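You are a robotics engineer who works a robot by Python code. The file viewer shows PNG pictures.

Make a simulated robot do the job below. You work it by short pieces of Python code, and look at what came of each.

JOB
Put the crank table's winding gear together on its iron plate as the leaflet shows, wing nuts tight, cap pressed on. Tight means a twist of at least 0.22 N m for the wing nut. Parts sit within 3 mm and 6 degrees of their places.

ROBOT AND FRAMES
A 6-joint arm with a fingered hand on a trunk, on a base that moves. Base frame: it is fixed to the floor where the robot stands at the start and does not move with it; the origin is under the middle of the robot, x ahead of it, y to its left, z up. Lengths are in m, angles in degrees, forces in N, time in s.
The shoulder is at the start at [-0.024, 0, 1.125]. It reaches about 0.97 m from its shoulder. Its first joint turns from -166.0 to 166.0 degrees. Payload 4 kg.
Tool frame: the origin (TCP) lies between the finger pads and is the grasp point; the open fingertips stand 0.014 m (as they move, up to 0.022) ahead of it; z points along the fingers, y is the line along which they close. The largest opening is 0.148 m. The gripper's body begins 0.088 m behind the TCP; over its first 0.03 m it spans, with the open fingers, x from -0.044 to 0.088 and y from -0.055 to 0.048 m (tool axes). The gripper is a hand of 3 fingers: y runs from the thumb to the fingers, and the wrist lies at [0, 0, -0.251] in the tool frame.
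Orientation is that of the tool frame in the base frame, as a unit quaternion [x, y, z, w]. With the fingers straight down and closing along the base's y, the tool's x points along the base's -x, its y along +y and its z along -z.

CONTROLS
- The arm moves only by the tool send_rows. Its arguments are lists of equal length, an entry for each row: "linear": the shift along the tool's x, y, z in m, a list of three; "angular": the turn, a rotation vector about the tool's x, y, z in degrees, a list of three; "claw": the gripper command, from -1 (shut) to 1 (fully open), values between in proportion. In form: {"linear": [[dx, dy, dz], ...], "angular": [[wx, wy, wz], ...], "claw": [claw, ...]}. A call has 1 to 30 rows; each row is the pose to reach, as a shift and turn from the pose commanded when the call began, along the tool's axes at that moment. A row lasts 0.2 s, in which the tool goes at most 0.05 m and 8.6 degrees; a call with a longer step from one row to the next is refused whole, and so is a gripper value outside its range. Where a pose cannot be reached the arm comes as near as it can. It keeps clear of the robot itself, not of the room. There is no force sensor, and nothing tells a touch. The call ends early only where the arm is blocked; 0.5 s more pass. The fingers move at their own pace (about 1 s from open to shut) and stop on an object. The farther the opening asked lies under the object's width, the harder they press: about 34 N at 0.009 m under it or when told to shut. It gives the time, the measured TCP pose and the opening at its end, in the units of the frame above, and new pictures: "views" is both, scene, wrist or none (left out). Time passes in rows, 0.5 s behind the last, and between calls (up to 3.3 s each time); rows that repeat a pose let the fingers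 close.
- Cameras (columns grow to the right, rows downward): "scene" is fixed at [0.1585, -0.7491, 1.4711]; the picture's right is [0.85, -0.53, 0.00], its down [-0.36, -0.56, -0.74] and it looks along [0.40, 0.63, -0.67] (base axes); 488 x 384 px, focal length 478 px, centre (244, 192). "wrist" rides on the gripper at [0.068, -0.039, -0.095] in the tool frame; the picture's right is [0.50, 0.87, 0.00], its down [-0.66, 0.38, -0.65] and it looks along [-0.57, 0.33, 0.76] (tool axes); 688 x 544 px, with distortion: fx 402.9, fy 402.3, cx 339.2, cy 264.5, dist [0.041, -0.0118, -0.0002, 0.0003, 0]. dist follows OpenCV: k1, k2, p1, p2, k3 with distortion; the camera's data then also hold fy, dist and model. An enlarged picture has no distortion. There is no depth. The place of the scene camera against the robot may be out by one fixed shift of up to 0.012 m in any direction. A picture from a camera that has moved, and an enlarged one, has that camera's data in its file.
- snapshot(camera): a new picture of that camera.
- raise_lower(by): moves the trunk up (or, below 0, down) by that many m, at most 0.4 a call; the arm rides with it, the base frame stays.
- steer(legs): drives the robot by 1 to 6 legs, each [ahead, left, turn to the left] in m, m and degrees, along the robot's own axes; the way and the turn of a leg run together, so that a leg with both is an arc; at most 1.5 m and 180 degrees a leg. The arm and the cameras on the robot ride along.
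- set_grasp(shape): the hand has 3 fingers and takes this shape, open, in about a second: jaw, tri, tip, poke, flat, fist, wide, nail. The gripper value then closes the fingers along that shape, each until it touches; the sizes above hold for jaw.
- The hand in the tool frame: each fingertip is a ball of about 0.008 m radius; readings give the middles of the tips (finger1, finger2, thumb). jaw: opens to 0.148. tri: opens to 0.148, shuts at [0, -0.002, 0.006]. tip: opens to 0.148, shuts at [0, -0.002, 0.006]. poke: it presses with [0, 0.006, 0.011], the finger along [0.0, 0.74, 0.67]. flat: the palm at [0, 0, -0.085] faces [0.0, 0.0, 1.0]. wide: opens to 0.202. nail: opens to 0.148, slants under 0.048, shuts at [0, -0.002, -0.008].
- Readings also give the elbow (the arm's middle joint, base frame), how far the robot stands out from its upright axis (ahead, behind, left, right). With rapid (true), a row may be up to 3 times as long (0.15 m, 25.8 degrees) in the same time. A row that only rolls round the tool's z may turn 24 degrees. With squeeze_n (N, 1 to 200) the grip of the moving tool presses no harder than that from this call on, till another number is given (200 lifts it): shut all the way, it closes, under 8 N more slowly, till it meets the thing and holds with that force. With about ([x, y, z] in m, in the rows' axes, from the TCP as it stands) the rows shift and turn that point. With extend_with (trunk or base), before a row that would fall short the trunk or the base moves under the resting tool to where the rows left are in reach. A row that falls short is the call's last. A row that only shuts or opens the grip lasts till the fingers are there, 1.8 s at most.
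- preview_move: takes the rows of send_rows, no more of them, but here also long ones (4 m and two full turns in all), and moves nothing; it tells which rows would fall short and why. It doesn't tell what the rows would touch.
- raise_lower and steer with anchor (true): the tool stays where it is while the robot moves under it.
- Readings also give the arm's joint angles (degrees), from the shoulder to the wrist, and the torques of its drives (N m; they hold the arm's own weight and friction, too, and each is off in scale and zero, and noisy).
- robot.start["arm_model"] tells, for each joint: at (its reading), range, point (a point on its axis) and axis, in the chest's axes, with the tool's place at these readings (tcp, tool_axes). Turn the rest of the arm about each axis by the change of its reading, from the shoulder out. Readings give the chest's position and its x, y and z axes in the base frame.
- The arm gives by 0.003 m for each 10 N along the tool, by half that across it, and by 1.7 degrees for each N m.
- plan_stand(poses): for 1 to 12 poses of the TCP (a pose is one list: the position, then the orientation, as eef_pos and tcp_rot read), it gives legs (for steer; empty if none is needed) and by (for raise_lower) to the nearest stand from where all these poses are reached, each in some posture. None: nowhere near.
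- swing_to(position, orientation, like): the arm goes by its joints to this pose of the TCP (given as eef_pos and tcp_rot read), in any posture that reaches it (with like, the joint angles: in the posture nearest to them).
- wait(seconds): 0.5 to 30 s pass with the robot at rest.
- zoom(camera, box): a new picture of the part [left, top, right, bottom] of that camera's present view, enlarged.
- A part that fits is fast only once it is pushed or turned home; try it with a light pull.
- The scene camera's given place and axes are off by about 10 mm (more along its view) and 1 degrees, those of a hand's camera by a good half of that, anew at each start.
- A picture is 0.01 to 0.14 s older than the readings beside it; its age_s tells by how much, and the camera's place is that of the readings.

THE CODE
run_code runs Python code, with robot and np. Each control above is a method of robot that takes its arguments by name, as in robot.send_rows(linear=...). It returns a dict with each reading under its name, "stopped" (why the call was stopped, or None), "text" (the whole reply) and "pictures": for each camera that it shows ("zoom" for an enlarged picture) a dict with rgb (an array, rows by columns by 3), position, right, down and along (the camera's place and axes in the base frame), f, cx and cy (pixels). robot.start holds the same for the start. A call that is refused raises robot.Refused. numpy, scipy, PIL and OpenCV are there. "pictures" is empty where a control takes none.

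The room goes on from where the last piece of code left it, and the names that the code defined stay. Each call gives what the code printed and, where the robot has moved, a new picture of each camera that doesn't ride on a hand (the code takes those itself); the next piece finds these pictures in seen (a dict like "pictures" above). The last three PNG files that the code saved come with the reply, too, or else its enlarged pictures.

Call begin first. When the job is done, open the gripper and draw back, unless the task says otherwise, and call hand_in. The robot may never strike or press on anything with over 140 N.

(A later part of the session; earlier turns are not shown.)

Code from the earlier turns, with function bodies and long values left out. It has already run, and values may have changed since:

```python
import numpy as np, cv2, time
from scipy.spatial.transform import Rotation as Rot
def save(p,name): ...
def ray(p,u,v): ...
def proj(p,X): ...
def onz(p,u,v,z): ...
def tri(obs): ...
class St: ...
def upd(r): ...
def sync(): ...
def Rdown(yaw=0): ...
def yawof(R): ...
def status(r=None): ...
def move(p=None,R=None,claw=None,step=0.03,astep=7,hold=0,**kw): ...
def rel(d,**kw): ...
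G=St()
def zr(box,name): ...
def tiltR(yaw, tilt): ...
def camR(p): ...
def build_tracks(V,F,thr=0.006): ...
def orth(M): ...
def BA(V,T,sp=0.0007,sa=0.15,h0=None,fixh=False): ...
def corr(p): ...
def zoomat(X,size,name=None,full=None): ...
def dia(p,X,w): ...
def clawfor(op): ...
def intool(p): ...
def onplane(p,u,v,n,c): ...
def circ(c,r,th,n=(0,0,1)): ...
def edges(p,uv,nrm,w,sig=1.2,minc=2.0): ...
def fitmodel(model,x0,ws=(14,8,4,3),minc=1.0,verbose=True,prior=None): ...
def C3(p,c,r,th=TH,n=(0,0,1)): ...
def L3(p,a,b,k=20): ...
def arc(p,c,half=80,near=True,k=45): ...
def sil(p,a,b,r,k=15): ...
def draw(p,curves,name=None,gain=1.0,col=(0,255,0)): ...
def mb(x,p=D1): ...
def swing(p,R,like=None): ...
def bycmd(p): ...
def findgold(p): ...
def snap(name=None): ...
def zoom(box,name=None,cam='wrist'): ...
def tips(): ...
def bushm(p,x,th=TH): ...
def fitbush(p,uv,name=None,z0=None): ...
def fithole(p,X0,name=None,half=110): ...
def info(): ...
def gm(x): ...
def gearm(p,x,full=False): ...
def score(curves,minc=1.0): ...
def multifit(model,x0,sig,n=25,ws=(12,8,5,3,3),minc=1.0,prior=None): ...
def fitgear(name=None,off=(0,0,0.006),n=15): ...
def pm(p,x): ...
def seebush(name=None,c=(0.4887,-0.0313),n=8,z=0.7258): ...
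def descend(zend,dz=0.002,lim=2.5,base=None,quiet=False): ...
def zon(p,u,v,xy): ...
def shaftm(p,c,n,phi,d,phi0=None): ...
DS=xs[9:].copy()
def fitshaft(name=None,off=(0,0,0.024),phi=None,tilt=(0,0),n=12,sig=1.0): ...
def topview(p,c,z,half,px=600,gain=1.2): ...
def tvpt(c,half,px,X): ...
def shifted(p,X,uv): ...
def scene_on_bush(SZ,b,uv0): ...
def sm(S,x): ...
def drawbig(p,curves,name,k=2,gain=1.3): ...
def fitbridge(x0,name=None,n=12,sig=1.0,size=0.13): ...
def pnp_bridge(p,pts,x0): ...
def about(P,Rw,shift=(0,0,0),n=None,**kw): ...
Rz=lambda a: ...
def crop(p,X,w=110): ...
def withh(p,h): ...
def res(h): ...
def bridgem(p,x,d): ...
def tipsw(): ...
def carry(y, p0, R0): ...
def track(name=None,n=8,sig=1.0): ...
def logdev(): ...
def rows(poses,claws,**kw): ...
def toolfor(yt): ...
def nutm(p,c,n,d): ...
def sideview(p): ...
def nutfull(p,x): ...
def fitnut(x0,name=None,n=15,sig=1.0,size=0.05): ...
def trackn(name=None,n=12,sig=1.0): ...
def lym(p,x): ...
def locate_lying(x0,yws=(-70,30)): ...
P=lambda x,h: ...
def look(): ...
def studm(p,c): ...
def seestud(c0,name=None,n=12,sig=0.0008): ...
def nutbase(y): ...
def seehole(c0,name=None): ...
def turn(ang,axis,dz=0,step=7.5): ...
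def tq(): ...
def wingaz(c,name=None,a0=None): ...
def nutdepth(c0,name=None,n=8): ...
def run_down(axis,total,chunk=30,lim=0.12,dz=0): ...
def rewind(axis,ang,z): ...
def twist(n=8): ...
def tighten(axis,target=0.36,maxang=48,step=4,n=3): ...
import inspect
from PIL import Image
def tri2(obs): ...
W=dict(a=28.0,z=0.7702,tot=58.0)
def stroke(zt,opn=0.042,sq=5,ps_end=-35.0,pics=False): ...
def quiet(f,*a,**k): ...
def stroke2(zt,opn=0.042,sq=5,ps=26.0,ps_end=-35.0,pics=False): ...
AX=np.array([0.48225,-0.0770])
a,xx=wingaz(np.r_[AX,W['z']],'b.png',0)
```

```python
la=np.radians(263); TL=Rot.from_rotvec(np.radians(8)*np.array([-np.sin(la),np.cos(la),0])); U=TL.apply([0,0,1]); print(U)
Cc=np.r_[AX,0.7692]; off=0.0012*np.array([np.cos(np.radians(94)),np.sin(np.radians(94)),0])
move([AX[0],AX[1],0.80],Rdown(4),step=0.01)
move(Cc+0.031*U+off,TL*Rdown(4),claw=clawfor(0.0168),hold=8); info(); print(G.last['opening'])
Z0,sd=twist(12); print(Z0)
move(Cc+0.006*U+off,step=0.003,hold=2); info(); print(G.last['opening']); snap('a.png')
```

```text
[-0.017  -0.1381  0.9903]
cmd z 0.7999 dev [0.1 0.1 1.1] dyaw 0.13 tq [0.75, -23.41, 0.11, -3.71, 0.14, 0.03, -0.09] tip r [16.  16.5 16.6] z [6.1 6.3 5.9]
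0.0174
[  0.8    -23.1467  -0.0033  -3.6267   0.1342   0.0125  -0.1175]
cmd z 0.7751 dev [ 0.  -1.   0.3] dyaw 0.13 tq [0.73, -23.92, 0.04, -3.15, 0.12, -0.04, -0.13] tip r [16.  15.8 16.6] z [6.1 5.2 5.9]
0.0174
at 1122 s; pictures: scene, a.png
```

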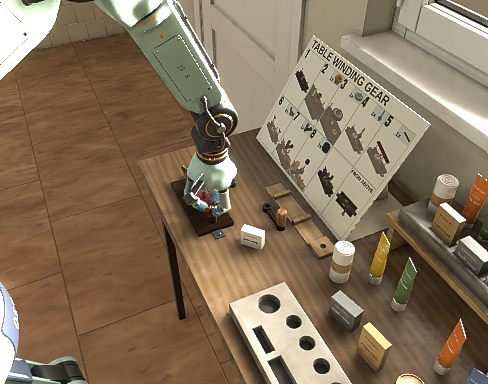

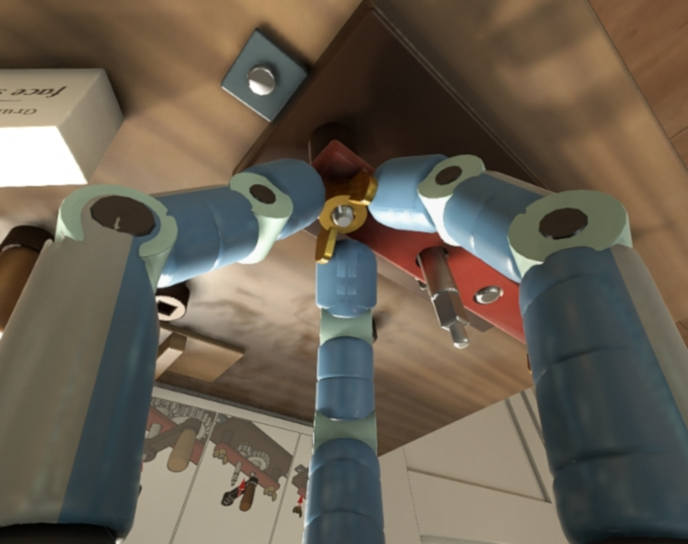

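```python
PS=[4.0]
def tstep(da,offk=0.0,n=3):
    PS[0]+=da; move(Cc+0.006*U+off*offk,TL*Rdown(PS[0]),astep=2)
    m,sd=twist(n); dq=m-Z0; t=np.array(G.last['fingertips'])*1000
    print('psi %.0f twist %.3f'%(PS[0],dq[-1]),'dq',dq[[0,1,3,4,5]].round(1),'dev',((G.p-G.cp)*1000).round(1),'tips',t.round(0).tolist(),G.last['stopped'])
    return dq[-1]
tstep(-6,0.5)
for i in range(8):
    tw=tstep(-6)
    if tw>0.335: break
snap('a.png')
```

```text
psi -2 twist 0.018 dq [ 0.5 -0.6  0.3 -0.1 -0.1] dev [-0.   0.1  0.4] tips [[14.0, 8.0, 6.0], [-15.0, 8.0, 6.0], [-0.0, -17.0, 6.0]] None
psi -8 twist 0.071 dq [ 2.5 -0.5 -0.  -0.4 -0.4] dev [-0.1  0.6  0.6] tips [[14.0, 8.0, 6.0], [-14.0, 9.0, 5.0], [0.0, -16.0, 6.0]] None
psi -14 twist 0.164 dq [ 3.9 -0.2  0.7 -0.7 -0.4] dev [0.7 1.3 1.5] tips [[14.0, 8.0, 6.0], [-14.0, 9.0, 5.0], [0.0, -16.0, 6.0]] None
psi -20 twist 0.138 dq [ 2.8 -0.3  0.5 -0.5 -0.3] dev [ 0.6  2.5 -0.6] tips [[14.0, 8.0, 6.0], [-14.0, 7.0, 5.0], [-0.0, -16.0, 5.0]] None
psi -26 twist 0.071 dq [ 2.2  0.2  0.5 -0.4 -0.1] dev [ 0.2  2.3 -0.3] tips [[14.0, 8.0, 6.0], [-14.0, 9.0, 6.0], [-0.0, -16.0, 5.0]] None
psi -32 twist 0.051 dq [ 0.9  0.   0.6 -0.2 -0.1] dev [ 1.  -2.6  0.9] tips [[14.0, 8.0, 6.0], [-17.0, 4.0, 6.0], [1.0, -16.0, 6.0]] None
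psi -38 twist -0.133 dq [-4.4 -0.9 -0.2  0.8  0.4] dev [ 0.6 -2.3  0.5] tips [[14.0, 8.0, 6.0], [-15.0, 8.0, 6.0], [1.0, -16.0, 6.0]] None
psi -44 twist -0.173 dq [-4.7 -1.2 -0.8  0.9  0.3] dev [ 0.5 -1.6 -0.1] tips [[14.0, 8.0, 6.0], [-14.0, 8.0, 4.0], [1.0, -16.0, 6.0]] None
psi -50 twist -0.096 dq [-2.4 -0.8  0.2  0.4  0.3] dev [-0.5 -2.1  0.7] tips [[14.0, 8.0, 6.0], [-14.0, 9.0, 7.0], [1.0, -16.0, 6.0]] None
at 1145 s; pictures: scene, a.png
```

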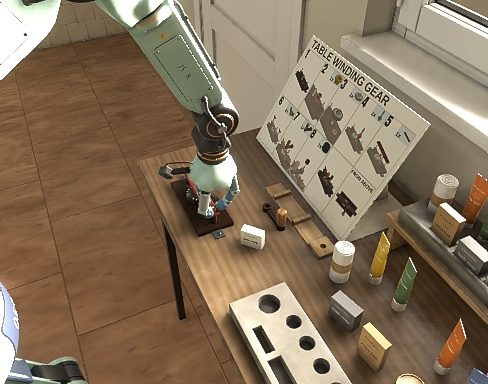

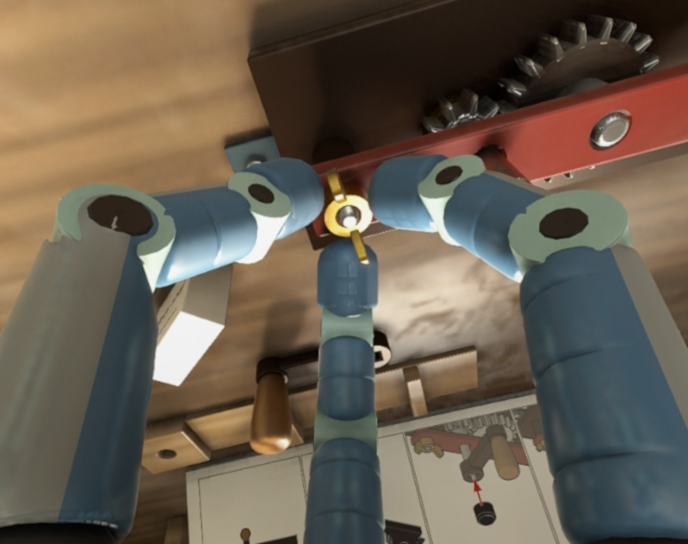

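```python
move(claw=clawfor(0.044),hold=6); info()
move([AX[0],AX[1],0.7765],Rdown(-20),hold=1); move([AX[0],AX[1],0.7745],Rdown(24),hold=1)
a,xx=wingaz(np.r_[AX,W['z']],'b.png',0); x,p=nutdepth(xx,'c.png'); snap('a.png')
import linecache
ks=[k for k in linecache.cache if k.startswith('code')]; print(ks)
n0=int(tighten.__code__.co_filename[4:]); print(n0)
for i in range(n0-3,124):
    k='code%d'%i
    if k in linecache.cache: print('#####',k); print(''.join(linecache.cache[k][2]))
```

```text
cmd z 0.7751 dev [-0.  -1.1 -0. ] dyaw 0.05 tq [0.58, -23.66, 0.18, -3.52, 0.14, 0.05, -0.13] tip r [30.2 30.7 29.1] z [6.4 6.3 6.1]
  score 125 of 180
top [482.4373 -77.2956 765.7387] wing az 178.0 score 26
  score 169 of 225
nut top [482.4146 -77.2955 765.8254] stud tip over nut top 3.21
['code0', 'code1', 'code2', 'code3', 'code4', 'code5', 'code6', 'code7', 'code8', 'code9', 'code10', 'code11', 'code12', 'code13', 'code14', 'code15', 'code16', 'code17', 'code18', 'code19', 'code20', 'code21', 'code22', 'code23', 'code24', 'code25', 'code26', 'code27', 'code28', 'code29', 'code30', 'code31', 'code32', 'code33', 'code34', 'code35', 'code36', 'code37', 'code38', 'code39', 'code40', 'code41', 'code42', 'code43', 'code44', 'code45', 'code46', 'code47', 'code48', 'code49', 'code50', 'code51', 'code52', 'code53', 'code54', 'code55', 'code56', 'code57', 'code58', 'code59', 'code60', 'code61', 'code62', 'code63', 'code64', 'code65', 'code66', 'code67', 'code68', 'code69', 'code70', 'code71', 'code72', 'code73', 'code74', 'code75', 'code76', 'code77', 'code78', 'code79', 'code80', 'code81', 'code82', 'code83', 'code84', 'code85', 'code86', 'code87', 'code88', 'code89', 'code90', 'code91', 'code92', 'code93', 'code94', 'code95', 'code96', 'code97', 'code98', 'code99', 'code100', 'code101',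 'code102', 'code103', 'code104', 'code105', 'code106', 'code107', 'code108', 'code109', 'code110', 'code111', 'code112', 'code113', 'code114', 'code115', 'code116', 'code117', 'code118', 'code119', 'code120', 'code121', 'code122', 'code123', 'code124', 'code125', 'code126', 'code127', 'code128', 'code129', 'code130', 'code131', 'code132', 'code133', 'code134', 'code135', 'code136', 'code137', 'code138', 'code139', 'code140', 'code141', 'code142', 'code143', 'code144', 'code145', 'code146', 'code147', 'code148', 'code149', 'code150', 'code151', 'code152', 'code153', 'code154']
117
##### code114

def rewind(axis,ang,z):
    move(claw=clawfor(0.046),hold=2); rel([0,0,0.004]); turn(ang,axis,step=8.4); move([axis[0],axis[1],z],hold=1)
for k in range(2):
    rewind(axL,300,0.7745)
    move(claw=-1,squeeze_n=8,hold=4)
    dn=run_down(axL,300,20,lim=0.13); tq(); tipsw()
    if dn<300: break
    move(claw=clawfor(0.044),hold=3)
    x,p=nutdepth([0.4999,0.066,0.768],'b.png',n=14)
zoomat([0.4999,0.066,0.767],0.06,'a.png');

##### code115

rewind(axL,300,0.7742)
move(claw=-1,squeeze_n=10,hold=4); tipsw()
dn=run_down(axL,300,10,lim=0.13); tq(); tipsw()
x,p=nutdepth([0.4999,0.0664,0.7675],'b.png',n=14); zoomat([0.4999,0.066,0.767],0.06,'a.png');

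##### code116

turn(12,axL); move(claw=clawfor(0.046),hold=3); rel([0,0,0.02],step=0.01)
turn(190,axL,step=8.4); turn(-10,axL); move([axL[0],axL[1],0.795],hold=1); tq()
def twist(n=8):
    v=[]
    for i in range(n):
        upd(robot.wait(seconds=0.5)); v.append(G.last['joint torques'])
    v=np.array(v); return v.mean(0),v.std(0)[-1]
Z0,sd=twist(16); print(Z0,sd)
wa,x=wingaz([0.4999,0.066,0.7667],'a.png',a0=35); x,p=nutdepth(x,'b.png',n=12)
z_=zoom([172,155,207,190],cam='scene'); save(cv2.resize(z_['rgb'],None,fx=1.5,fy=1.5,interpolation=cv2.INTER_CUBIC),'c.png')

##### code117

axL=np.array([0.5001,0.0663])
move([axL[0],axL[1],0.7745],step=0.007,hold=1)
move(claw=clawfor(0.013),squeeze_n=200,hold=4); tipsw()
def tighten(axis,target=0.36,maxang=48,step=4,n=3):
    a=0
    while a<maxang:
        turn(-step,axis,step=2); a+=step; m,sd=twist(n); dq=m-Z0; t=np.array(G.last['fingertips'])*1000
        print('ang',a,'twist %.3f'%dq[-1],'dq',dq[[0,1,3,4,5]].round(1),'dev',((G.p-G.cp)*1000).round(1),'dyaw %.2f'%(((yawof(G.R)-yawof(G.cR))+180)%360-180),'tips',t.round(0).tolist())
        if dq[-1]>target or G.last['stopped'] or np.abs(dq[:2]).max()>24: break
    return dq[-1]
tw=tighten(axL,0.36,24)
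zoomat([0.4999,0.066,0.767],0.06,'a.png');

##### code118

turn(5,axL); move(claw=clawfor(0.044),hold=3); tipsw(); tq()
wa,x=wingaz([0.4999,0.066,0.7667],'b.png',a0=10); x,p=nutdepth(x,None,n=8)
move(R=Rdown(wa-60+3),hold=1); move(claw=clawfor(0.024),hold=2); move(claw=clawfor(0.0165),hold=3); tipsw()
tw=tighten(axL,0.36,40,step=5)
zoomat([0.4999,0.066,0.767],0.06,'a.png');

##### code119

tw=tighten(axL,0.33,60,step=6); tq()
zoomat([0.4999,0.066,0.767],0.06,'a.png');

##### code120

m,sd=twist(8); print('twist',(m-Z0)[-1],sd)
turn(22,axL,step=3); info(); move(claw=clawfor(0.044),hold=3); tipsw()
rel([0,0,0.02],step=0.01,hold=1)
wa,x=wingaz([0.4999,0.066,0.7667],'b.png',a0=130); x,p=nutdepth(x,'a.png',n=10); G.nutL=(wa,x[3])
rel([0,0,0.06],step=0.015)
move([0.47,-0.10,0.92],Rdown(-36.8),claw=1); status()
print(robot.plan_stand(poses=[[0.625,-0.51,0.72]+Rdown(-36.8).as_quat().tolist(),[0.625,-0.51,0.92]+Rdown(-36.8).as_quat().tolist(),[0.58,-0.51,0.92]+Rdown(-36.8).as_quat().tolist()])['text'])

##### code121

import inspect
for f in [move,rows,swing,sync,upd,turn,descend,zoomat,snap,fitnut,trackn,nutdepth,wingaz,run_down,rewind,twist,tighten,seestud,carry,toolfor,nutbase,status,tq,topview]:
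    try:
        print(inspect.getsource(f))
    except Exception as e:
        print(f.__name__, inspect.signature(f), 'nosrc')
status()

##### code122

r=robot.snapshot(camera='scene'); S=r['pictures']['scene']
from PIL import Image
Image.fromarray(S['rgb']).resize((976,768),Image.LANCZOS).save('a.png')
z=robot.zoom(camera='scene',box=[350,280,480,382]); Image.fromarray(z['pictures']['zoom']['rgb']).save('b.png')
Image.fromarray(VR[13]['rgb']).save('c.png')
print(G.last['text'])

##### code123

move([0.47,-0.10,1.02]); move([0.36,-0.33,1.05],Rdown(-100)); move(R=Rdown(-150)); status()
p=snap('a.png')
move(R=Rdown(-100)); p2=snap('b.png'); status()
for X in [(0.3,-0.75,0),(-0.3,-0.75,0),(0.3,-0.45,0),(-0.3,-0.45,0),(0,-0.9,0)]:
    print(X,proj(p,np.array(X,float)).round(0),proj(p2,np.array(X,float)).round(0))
at 1150 s; pictures: scene, b.png, c.png, a.png
```

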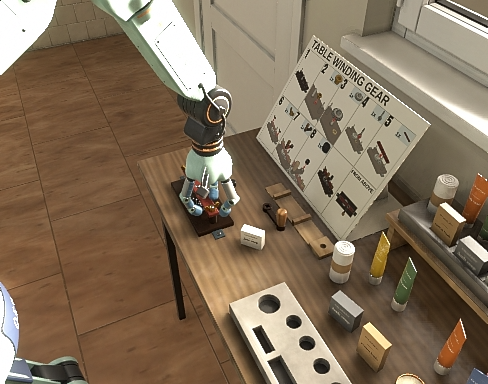

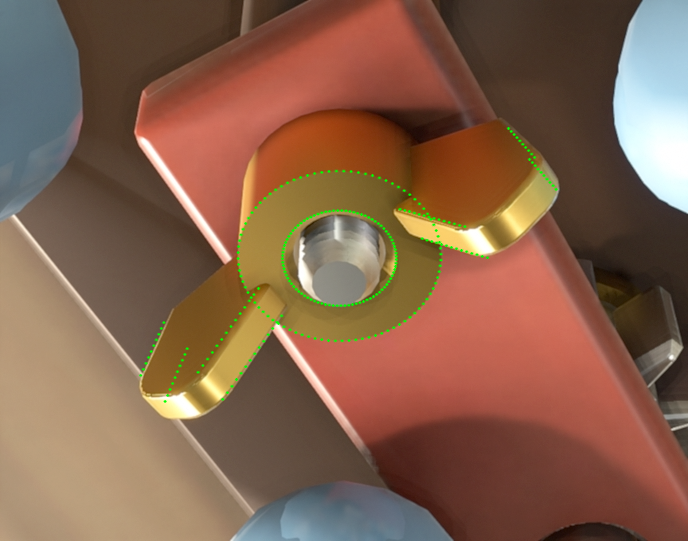

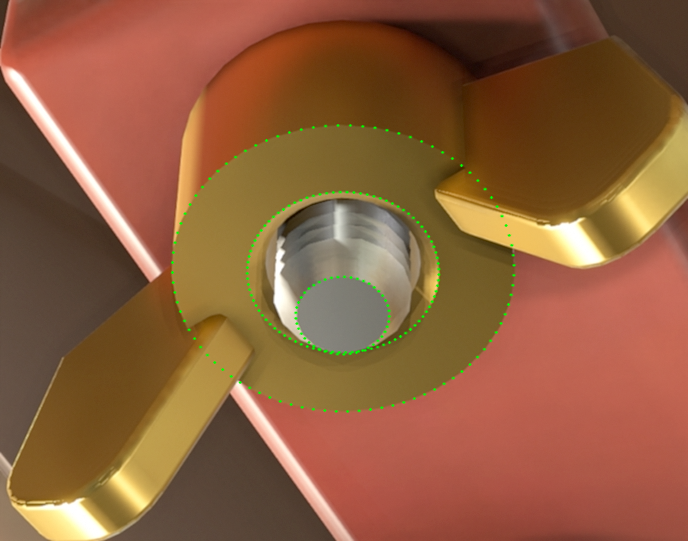

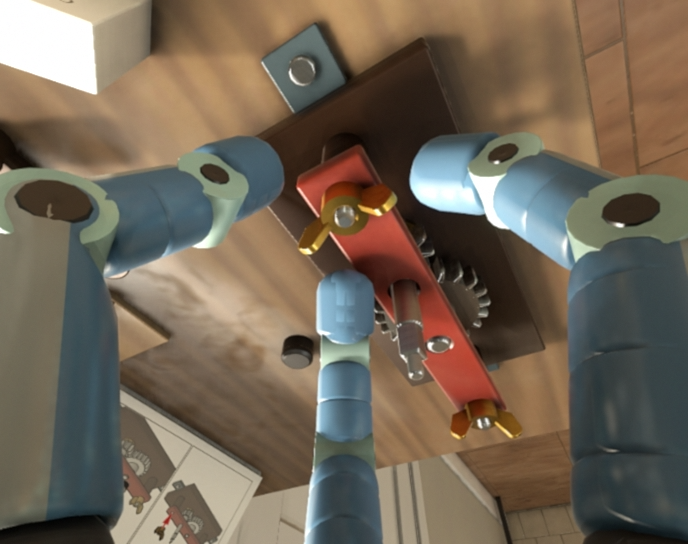

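```python
move([AX[0],AX[1],0.82],step=0.012)
move(claw=clawfor(0.024),hold=5)
Cc=np.r_[AX+[0.0001,-0.0002],0.7688]; PS[0]=-61.0
move(Cc+0.051*U,TL*Rdown(PS[0]),hold=1); info()
Z0,sd=twist(12); print(Z0)
for h in (0.025,0.015,0.009,0.006):
    move(Cc+h*U,step=0.005,hold=1); info()
snap('a.png')
z=robot.zoom(camera='scene',box=[170,150,250,213]); Image.fromarray(z['pictures']['zoom']['rgb']).resize((976,768),Image.LANCZOS).save('b.png')
```

```text
cmd z 0.8193 dev [-0.6 -1.7  0.2] dyaw -0.18 tq [1.18, -22.1, -0.01, -4.19, 0.24, 0.13, -0.18] tip r [19.3 19.8 19.5] z [5.7 6.1 5.5]
[  0.8267 -22.8258   0.0133  -3.8242   0.1608   0.0383  -0.1133]
cmd z 0.7936 dev [0.4 0.9 0.4] dyaw -0.19 tq [1.1, -23.2, -0.11, -3.4, 0.23, -0.04, -0.15] tip r [19.3 19.8 19.5] z [5.7 6.1 5.5]
cmd z 0.7837 dev [ 0.9 -0.   0.5] dyaw -0.18 tq [0.65, -22.8, 0.07, -3.01, 0.23, -0.02, -0.16] tip r [19.3 19.8 19.5] z [5.7 6.1 5.5]
cmd z 0.7777 dev [ 0.7  0.7 -0.2] dyaw -0.19 tq [0.49, -23.35, 0.1, -3.1, 0.24, -0.02, -0.14] tip r [19.3 19.8 19.5] z [5.7 6.1 5.5]
cmd z 0.7747 dev [-0.2  0.2 -0.5] dyaw -0.18 tq [0.78, -24.07, 0.23, -3.46, 0.21, -0.04, -0.16] tip r [19.3 19.8 19.5] z [5.7 6.1 5.5]
at 1166 s; pictures: scene, a.png, b.png
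```

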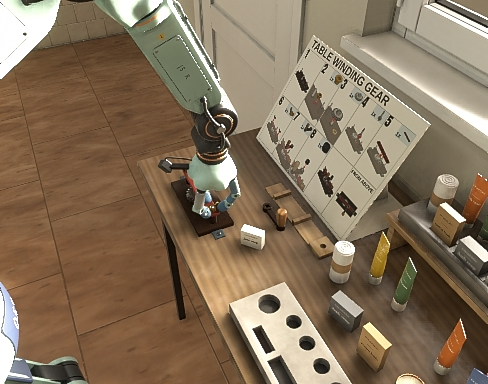

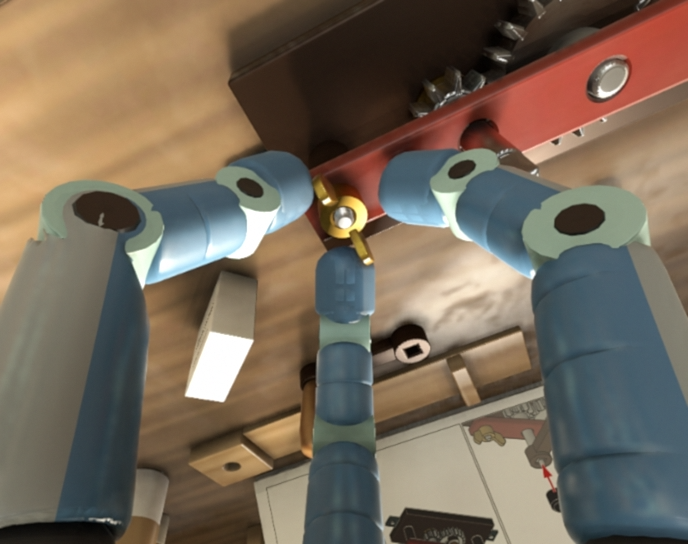

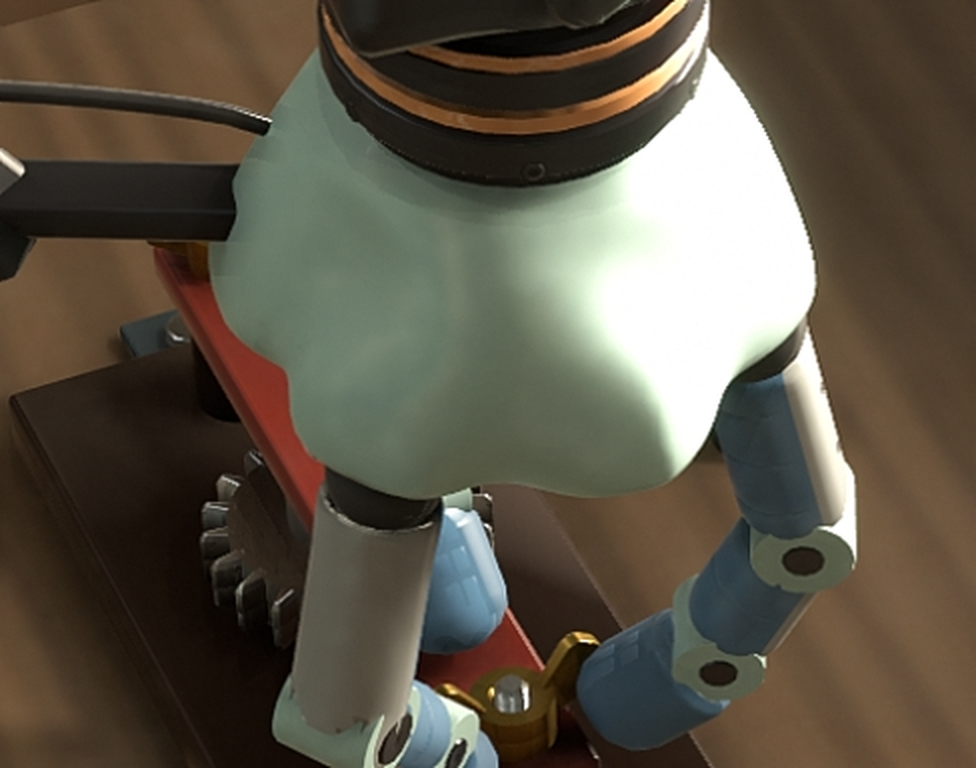

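```python
move(claw=clawfor(0.0165),hold=5); info(); print(G.last['opening'])
def tilt(deg):
    T=Rot.from_rotvec(np.radians(deg)*np.array([-np.sin(la),np.cos(la),0])); return T,T.apply([0,0,1])
def tstep(da,n=3,h=0.006):
    PS[0]+=da; T,Uu=tilt(np.interp(PS[0],[-105,-82],[0,8])); move(Cc+h*Uu,T*Rdown(PS[0]),astep=2)
    m,sd=twist(n); dq=m-Z0; t=np.array(G.last['fingertips'])*1000
    print('psi %.0f twist %.3f'%(PS[0],dq[-1]),'dq',dq[[0,1,3,4,5]].round(1),'dev',((G.p-G.cp)*1000).round(1),'tips',t.round(0).tolist(),G.last['stopped'])
    return dq[-1]
best=0
for i in range(7):
    tw=tstep(-5); best=max(best,tw)
    if tw>0.335 or tw<best-0.05: break
snap('a.png')
```

```text
cmd z 0.7747 dev [ 1.3 -1.2  0.5] dyaw -0.08 tq [-2.01, -22.86, -0.19, -2.29, 0.62, 0.74, -0.04] tip r [ 9.8  9.2 10.8] z [3.3 2.2 3. ]
0.0179
psi -66 twist 0.120 dq [-3.5  0.8  1.6  0.7  0.8] dev [ 1.6 -1.6  0.1] tips [[10.0, 4.0, 2.0], [-7.0, 3.0, 2.0], [1.0, -11.0, 2.0]] None
psi -71 twist 0.160 dq [-4.6  0.7  1.4  1.   0.8] dev [ 1.7 -3.6  0.7] tips [[11.0, 3.0, 2.0], [-7.0, 3.0, 1.0], [-1.0, -11.0, 2.0]] None
psi -76 twist 0.227 dq [-5.8  0.5  1.6  1.3  1.2] dev [ 0.8 -3.3  1.1] tips [[11.0, 4.0, 3.0], [-6.0, 3.0, 2.0], [0.0, -11.0, 2.0]] None
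psi -81 twist 0.243 dq [-6.7 -0.8  1.   1.6  1.2] dev [ 0.8 -3.6  1.1] tips [[14.0, 3.0, 3.0], [-6.0, 3.0, 2.0], [0.0, -11.0, 2.0]] None
psi -86 twist 0.257 dq [-6.2  0.4  0.5  1.4  0.6] dev [ 0.3 -3.8  1.1] tips [[14.0, 3.0, 3.0], [-6.0, 3.0, 2.0], [1.0, -11.0, 3.0]] None
psi -91 twist 0.230 dq [-7.   0.5  0.6  1.7  0.5] dev [ 0.3 -3.1  1.9] tips [[14.0, 3.0, 3.0], [-6.0, 3.0, 2.0], [-1.0, -12.0, 3.0]] None
psi -96 twist 0.260 dq [-5.9  0.  -0.1  1.5 -0.2] dev [-0.  -3.3  2.1] tips [[13.0, 3.0, 3.0], [-6.0, 3.0, 2.0], [-1.0, -12.0, 3.0]] None
at 1185 s; pictures: scene, a.png
```

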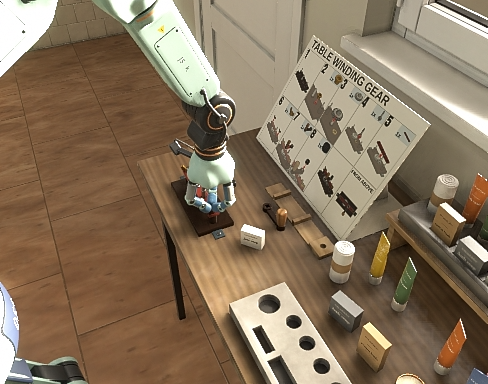

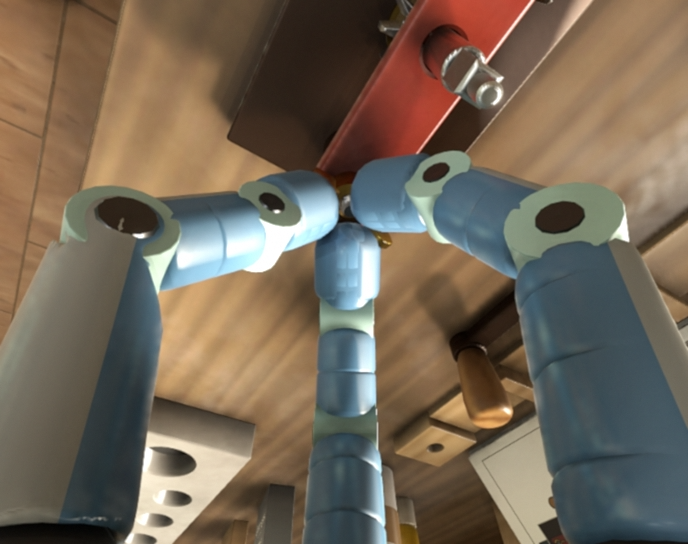

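```python
for i in range(9):
    tw=tstep(-5); best=max(best,tw)
    if tw>0.335 or tw<best-0.06: break
snap('a.png')
```

```text
psi -101 twist 0.287 dq [-6.8  0.  -0.8  1.6 -0.8] dev [ 0.1 -3.   1.4] tips [[13.0, 3.0, 3.0], [-5.0, 4.0, 1.0], [-1.0, -12.0, 3.0]] None
psi -106 twist 0.280 dq [-6.1  0.9 -0.9  1.5 -1.2] dev [-1.7 -3.8  1.6] tips [[12.0, 4.0, 3.0], [-3.0, 2.0, -1.0], [-1.0, -12.0, 3.0]] None
psi -111 twist 0.310 dq [-6.2  0.5 -1.6  1.5 -1.4] dev [-2.2 -4.1  1.7] tips [[13.0, 3.0, 3.0], [-3.0, 2.0, -1.0], [1.0, -11.0, 2.0]] None
psi -116 twist 0.323 dq [-6.4  0.4 -1.8  1.6 -1.5] dev [-2.5 -3.7  1.5] tips [[13.0, 3.0, 3.0], [-3.0, 2.0, -1.0], [1.0, -11.0, 2.0]] None
psi -121 twist 0.307 dq [-6.2 -0.5 -3.1  1.6 -2.2] dev [-2.9 -3.7  1.4] tips [[13.0, 3.0, 3.0], [-2.0, 2.0, -1.0], [-0.0, -11.0, 3.0]] None
psi -126 twist 0.313 dq [-6.1 -0.6 -3.8  1.6 -2.3] dev [-3.2 -4.8  2.1] tips [[14.0, 4.0, 4.0], [-3.0, 2.0, -1.0], [-0.0, -11.0, 3.0]] None
psi -131 twist 0.337 dq [-6.2 -1.3 -4.8  1.6 -2.9] dev [-3.2 -2.8  1.2] tips [[14.0, 4.0, 4.0], [-2.0, 2.0, -0.0], [-0.0, -11.0, 3.0]] None
at 1203 s; pictures: scene, a.png
```

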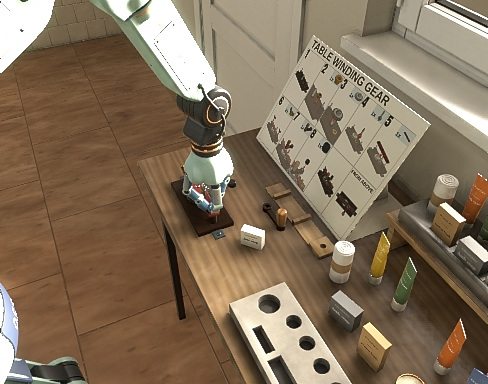

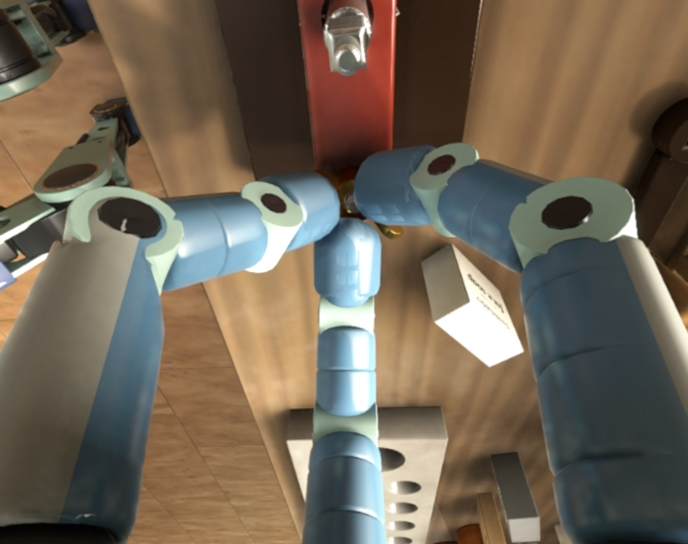

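```python
m,sd=twist(8); print('twist',(m-Z0)[-1],sd)
PS[0]+=18; move(Cc+[0,0,0.006],Rdown(PS[0]),astep=3); info()
move(claw=clawfor(0.044),hold=5); info()
move([AX[0],AX[1],0.785],step=0.005,hold=1)
a,xx=wingaz(np.r_[AX,W['z']],'b.png',-42); x,p=nutdepth(xx,'c.png'); snap('a.png')
```

```text
twist 0.32708333333333334 0.022878756522153907
cmd z 0.7748 dev [-1.9 -2.8  1.5] dyaw 0.41 tq [-2.8, -22.09, 0.11, -4.85, 1.06, -1.03, 0.02] tip r [12.5  4.3 10.6] z [3.3 0.5 2.7]
cmd z 0.7748 dev [-0.   0.3 -0.2] dyaw 0.16 tq [0.64, -23.69, -0.04, -3.71, 0.07, -0.01, -0.09] tip r [29.9 30.5 30. ] z [5.5 6.1 6.3]
  score 131 of 180
top [482.4978 -77.8455 766.2413] wing az 137.0 score 39
  score 177 of 225
nut top [482.5064 -77.7928 766.3581] stud tip over nut top 3.20
at 1211 s; pictures: scene, b.png, c.png, a.png
```

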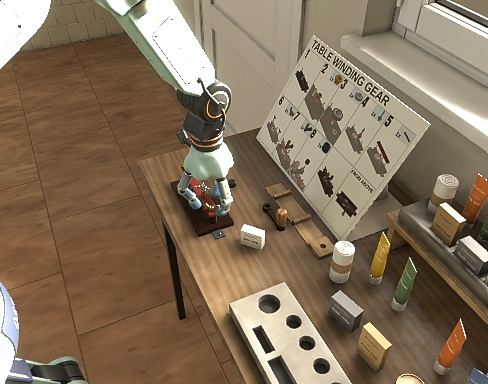

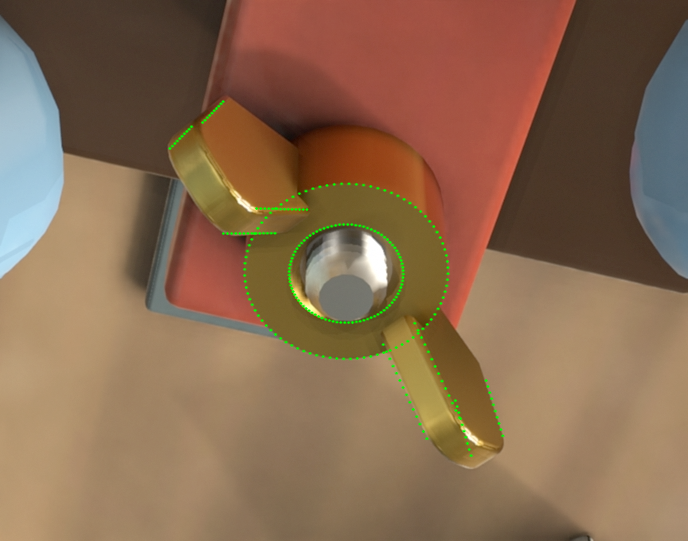

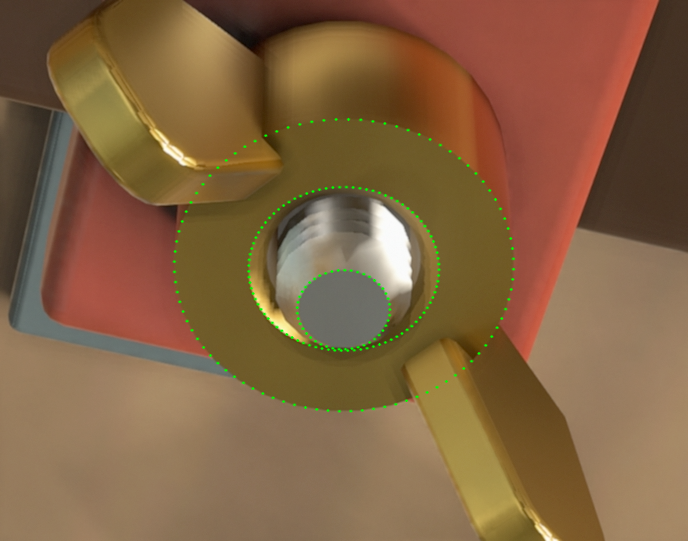

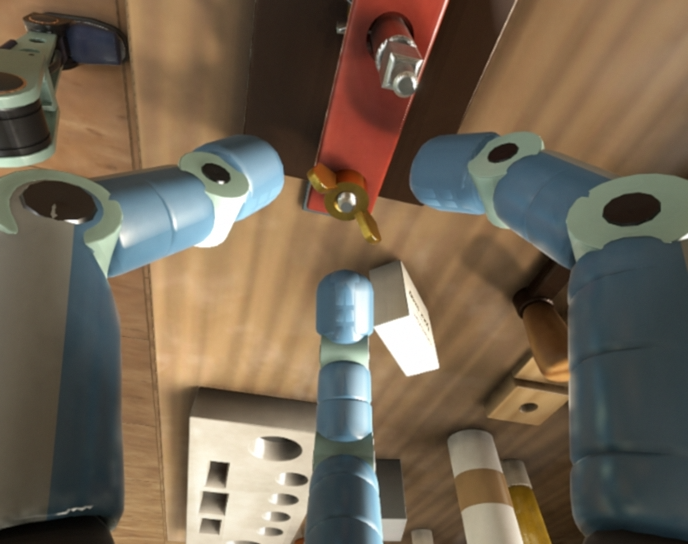

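```python
move([AX[0],AX[1],0.84],step=0.015); move(claw=clawfor(0.09),hold=2)
move([0.60,-0.125,0.85],Rdown(-113),hold=1); K1=snap('a.png'); Z1=zoomat(np.array([0.609,-0.13,0.73]),0.13,'b.png',full=K1)
move([0.60,-0.125,0.85],Rdown(-37),hold=1); K2=snap(); Z2=zoomat(np.array([0.609,-0.13,0.73]),0.13,'c.png',full=K2); status()
```

```text
t 1217.7 p [ 0.6002 -0.1246  0.8503] yaw -37.2 z-axis [-0.003  0.005 -1.   ] open 0.0902 stop None q [-2.6, 49.4, 0.0, 72.1, -0.1, 50.7, -50.3]
at 1218 s; pictures: scene, a.png, b.png, c.png
```

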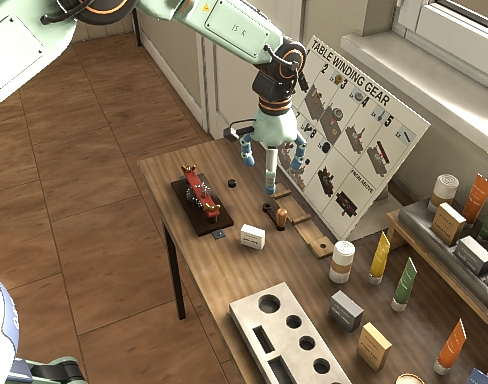

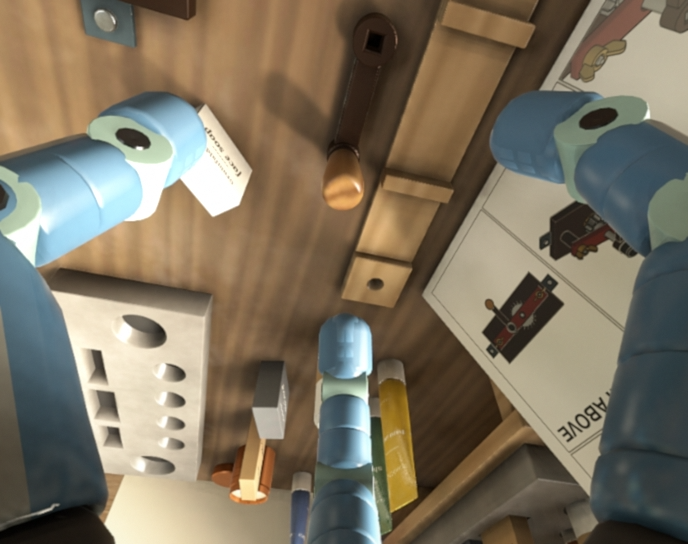

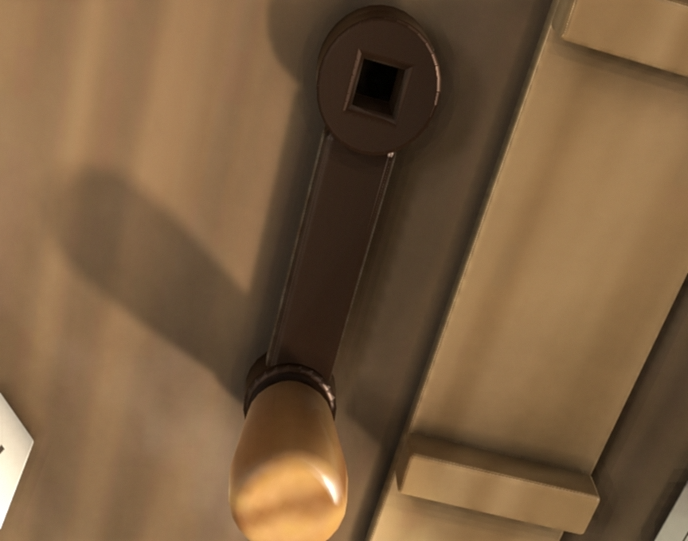

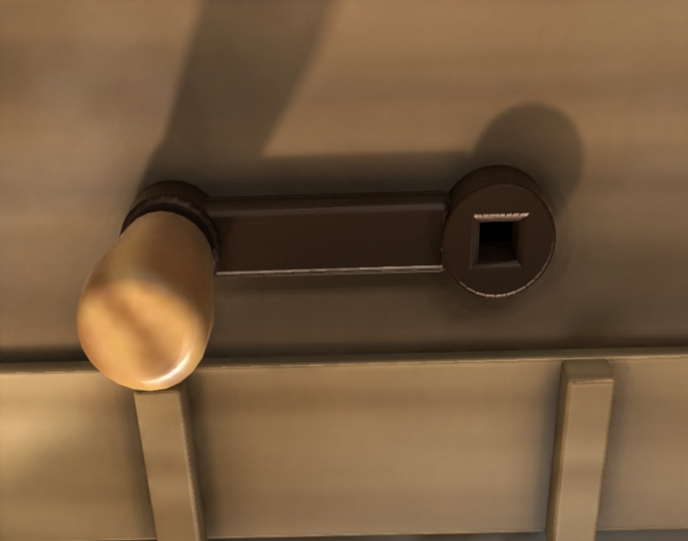

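```python
z=robot.zoom(camera='scene',box=[252,190,304,231]); Image.fromarray(z['pictures']['zoom']['rgb']).resize((976,768),Image.LANCZOS).save('c.png')
move([0.585,-0.128,0.80],Rdown(-37),hold=1); K3=snap(); Z3=zoomat(np.array([0.609,-0.133,0.735]),0.115,None,full=K3)
def bright(p,name,g=1.8,k=1.4): Image.fromarray(np.clip(255*(p['rgb']/255.)**(1/g),0,255).astype(np.uint8)).resize((int(p['rgb'].shape[1]*k),int(p['rgb'].shape[0]*k)),Image.LANCZOS).save(name)
bright(Z3,'b.png'); save(K3['rgb'],'a.png')
```

```text
at 1219 s; pictures: scene, c.png, b.png, a.png
```

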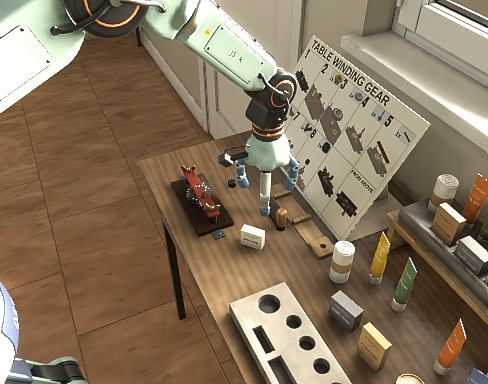

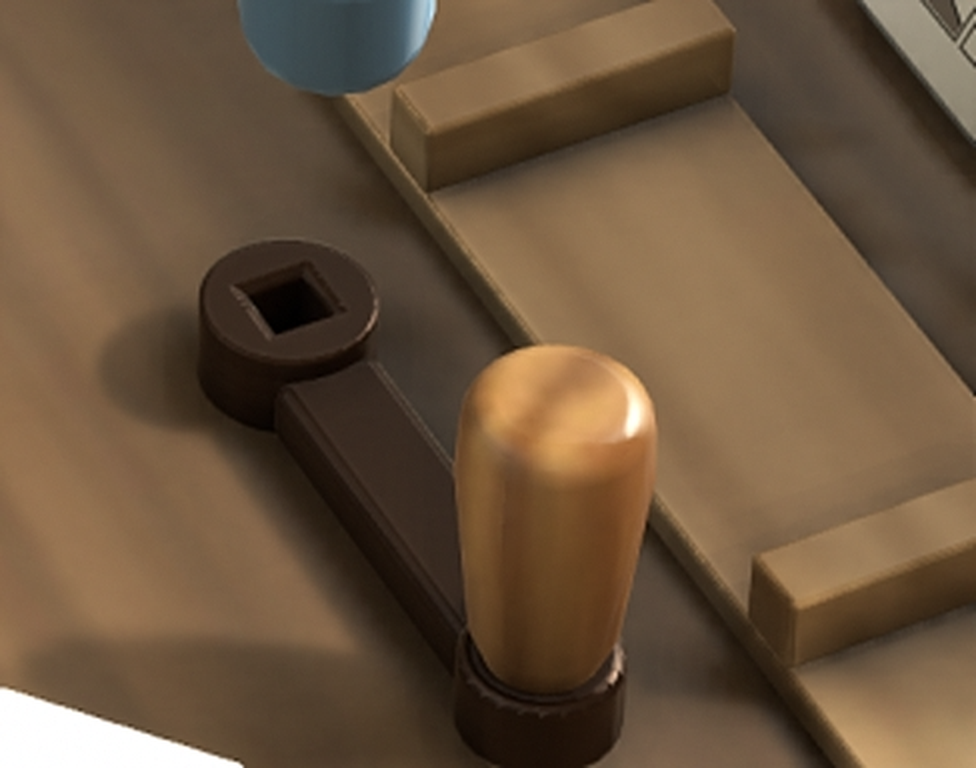

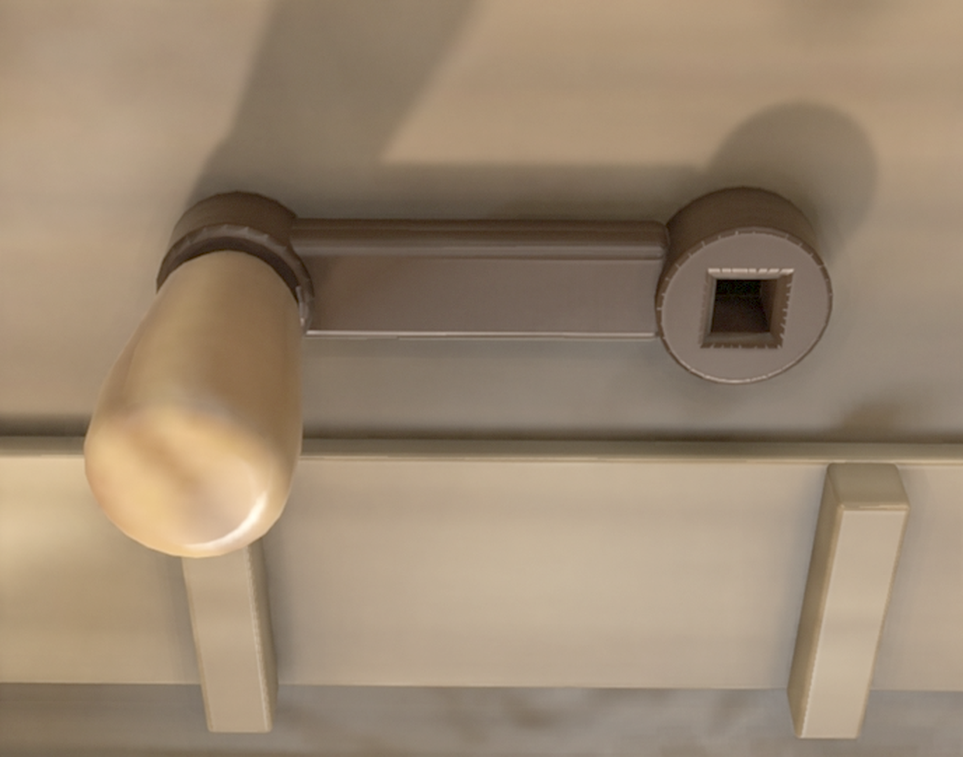

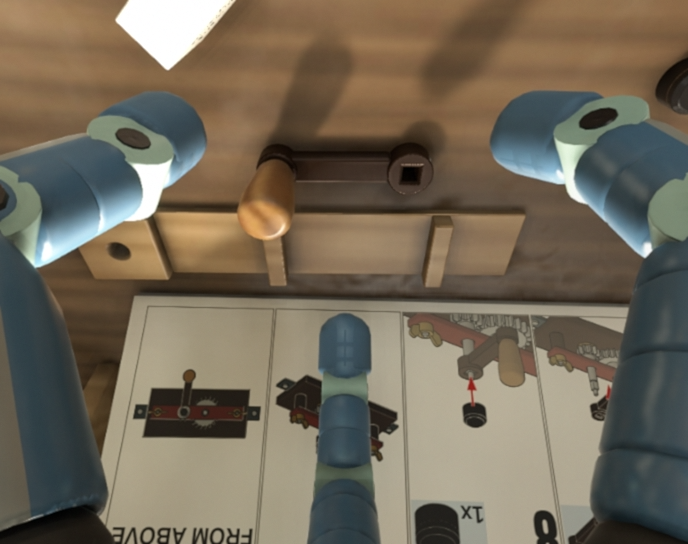

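```python
k=1/1.4
c1=tri2([(Z1,(345,109)),(Z2,(474,213)),(Z3,(707*k,268*k))]); c2=tri2([(Z1,(358,49)),(Z2,(528,212)),(Z3,(793*k,268*k))])
c3=tri2([(Z1,(413,65)),(Z2,(522,266)),(Z3,(782*k,348*k))]); c4=tri2([(Z1,(396,123)),(Z2,(471,267)),(Z3,(701*k,347*k))])
for c in (c1,c2,c3,c4): print(c)
print('centre',np.mean([c[0] for c in (c1,c2,c3,c4)],0))
print('arm corner +x at hub',tri2([(Z1,(393,155)),(Z2,(443,270)),(Z3,(657*k,336*k))]))
print('arm corner -x at hub',tri2([(Z1,(329,134)),(Z2,(444,207)),(Z3,(664*k,256*k))]))
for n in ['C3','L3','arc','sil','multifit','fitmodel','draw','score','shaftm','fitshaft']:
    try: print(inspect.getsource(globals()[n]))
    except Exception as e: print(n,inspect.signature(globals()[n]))
print(DS)
```

```text
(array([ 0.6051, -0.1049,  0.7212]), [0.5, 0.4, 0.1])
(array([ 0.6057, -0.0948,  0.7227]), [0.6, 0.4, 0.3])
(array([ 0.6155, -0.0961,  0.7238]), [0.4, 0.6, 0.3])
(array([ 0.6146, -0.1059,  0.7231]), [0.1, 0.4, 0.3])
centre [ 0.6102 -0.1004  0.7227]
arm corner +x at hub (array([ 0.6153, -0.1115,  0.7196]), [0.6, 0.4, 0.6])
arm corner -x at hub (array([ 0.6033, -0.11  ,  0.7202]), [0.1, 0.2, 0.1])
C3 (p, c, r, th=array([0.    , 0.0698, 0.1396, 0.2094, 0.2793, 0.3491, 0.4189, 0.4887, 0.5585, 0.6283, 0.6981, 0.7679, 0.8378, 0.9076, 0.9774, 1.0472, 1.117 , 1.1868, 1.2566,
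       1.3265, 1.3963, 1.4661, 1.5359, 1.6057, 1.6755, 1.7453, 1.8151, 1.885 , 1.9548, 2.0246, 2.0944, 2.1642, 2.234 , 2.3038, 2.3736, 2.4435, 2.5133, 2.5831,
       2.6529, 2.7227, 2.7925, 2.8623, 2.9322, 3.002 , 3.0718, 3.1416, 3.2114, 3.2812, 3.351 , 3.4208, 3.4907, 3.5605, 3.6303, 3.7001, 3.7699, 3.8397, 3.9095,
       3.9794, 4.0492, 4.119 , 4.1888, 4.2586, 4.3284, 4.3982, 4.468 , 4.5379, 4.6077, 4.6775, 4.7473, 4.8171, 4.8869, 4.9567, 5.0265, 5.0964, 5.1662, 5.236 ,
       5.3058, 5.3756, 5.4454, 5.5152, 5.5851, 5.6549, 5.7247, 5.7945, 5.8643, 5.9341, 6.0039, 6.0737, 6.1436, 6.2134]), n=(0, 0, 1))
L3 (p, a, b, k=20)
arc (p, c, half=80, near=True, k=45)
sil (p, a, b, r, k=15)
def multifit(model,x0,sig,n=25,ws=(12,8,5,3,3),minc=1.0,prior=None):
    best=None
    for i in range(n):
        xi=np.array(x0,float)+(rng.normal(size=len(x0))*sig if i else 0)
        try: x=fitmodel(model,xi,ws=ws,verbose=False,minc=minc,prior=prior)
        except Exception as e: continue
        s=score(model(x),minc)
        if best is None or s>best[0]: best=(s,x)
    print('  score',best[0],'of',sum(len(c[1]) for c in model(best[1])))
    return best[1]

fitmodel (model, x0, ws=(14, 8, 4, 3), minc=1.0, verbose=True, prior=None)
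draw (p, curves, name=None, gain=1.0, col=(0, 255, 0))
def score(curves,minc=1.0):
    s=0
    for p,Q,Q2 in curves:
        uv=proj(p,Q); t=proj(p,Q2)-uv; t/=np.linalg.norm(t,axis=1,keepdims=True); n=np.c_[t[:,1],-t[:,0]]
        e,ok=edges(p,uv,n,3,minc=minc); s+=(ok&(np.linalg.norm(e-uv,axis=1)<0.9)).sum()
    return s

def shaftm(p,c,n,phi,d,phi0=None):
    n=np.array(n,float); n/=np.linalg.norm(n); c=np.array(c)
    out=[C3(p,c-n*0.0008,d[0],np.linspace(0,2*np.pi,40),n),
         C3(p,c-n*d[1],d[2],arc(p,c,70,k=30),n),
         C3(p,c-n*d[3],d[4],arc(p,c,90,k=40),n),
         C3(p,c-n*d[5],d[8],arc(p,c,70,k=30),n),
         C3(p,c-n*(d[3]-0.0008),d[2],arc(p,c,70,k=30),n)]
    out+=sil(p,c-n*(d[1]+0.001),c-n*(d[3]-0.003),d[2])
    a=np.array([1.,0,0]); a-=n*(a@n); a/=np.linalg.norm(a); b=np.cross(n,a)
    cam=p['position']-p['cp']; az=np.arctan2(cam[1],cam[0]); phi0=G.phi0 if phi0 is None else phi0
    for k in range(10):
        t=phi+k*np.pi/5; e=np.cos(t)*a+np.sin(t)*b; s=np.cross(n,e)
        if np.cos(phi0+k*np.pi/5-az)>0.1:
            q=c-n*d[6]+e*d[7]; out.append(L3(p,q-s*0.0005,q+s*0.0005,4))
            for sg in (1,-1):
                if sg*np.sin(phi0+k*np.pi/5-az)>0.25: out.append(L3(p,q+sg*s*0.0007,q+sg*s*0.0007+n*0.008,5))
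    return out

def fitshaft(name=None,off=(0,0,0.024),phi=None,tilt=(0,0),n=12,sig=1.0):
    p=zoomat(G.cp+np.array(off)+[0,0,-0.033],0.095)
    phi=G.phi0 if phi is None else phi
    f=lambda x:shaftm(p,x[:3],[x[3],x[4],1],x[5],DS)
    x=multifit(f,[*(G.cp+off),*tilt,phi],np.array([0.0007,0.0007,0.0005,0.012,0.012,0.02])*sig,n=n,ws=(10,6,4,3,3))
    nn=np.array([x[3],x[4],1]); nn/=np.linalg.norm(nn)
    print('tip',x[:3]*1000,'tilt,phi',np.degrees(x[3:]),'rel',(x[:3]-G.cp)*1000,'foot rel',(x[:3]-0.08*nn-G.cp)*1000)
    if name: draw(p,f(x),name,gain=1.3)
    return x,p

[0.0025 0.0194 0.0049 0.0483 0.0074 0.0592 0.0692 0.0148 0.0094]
at 1219 s; pictures: none, as the robot has not moved
```

```python
# d: 0 hub r,1 hub h,2 sq outer half,3 sq inner half,4 chamfer depth,5 arm half w,6 arm top below hub top,7 arm bottom,8 L,9 boss r,10 handle r low,11 handle r high,12 handle h(at widest)
DC=np.array([0.0105,0.012,0.0051,0.0039,0.0012,0.0068,0.003,0.009,0.062,0.009,0.0075,0.0102,0.034])
def crankm(p,y,d,handle=True):
    R=Rot.from_euler('ZYX',y[3:6]).as_matrix(); e,s,n=R.T; c=np.array(y[:3]); out=[]
    cam=p['position']-c
    out.append(C3(p,c-n*0.0007,d[0],arc(p,c,95,near=False,k=40),n))
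    out.append(C3(p,c,d[0]-0.0007,arc(p,c,80,near=True,k=30),n))
    out.append(C3(p,c-n*(d[1]-0.0007),d[0],arc(p,c,55,near=True,k=24),n))
    for u,v in ((e,s),(-e,s),(s,e),(-s,e)):
        out.append(L3(p,c+u*d[2]-v*d[2]*0.85,c+u*d[2]+v*d[2]*0.85,10))
        out.append(L3(p,c+u*d[3]-v*d[3]*0.85-n*d[4],c+u*d[3]+v*d[3]*0.85-n*d[4],8))
    sg=np.sign(cam@s); a,b=c+e*0.012,c+e*(d[8]-0.012)
    out.append(L3(p,a-sg*s*d[5]-n*(d[6]+0.0007),b-sg*s*d[5]-n*(d[6]+0.0007),30))
    out.append(L3(p,a+sg*s*(d[5]-0.0007)-n*d[6],b+sg*s*(d[5]-0.0007)-n*d[6],30))
    if abs(cam@s)>0.015: out.append(L3(p,a+sg*s*d[5]-n*(d[7]-0.0007),b+sg*s*d[5]-n*(d[7]-0.0007),30))
    if handle:
        h=c+e*d[8]
        out.append(C3(p,h-n*(d[1]-0.0007),d[9],arc(p,h,55,near=True,k=20),n))
        out.append(C3(p,h+n*0.0005,d[10],arc(p,h,70,near=True,k=20),n))
        v=p['position']-h; w=np.cross(n,v); w/=np.linalg.norm(w)
        for sg in (1,-1): out.append(L3(p,h+n*0.004+sg*w*(d[10]+(d[11]-d[10])*0.12),h+n*d[12]*0.85+sg*w*(d[10]+(d[11]-d[10])*0.85),20))
    return out
y0=np.array([0.6102,-0.1004,0.7225,np.radians(263.5),0,0])
def mm(x):
    d=np.r_[x[4:16],DC[12]]
    return crankm(Z3,np.r_[x[:4],0,0],d)+crankm(Z2,np.r_[x[:3]+[x[16],x[17],0],x[3],0,0],d)
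x0=np.r_[y0[:4],DC[:12],0,0]; 
x=multifit(mm,x0,np.r_[[4e-4]*3,0.005,[1.5e-4]*12,4e-4,4e-4],n=12,ws=(10,6,4,3,3),minc=0.5)
print(x[:3]*1000,np.degrees(x[3]),(x[4:]*1000).round(2))
d=np.r_[x[4:16],DC[12]]; draw(Z3,crankm(Z3,np.r_[x[:4],0,0],d),'a.png',gain=1.8); draw(Z2,crankm(Z2,np.r_[x[:3]+[x[16],x[17],0],x[3],0,0],d),'b.png',gain=1.8)
```

```text
score 399 of 672
[613.9261 -99.8411 716.2426] 265.0645041446005 [11.24 12.88  5.6   3.91  0.85  6.55  6.89 14.07 65.65 10.56  8.6  12.31 -1.23 -0.08]
at 1219 s; pictures: a.png, b.png
```

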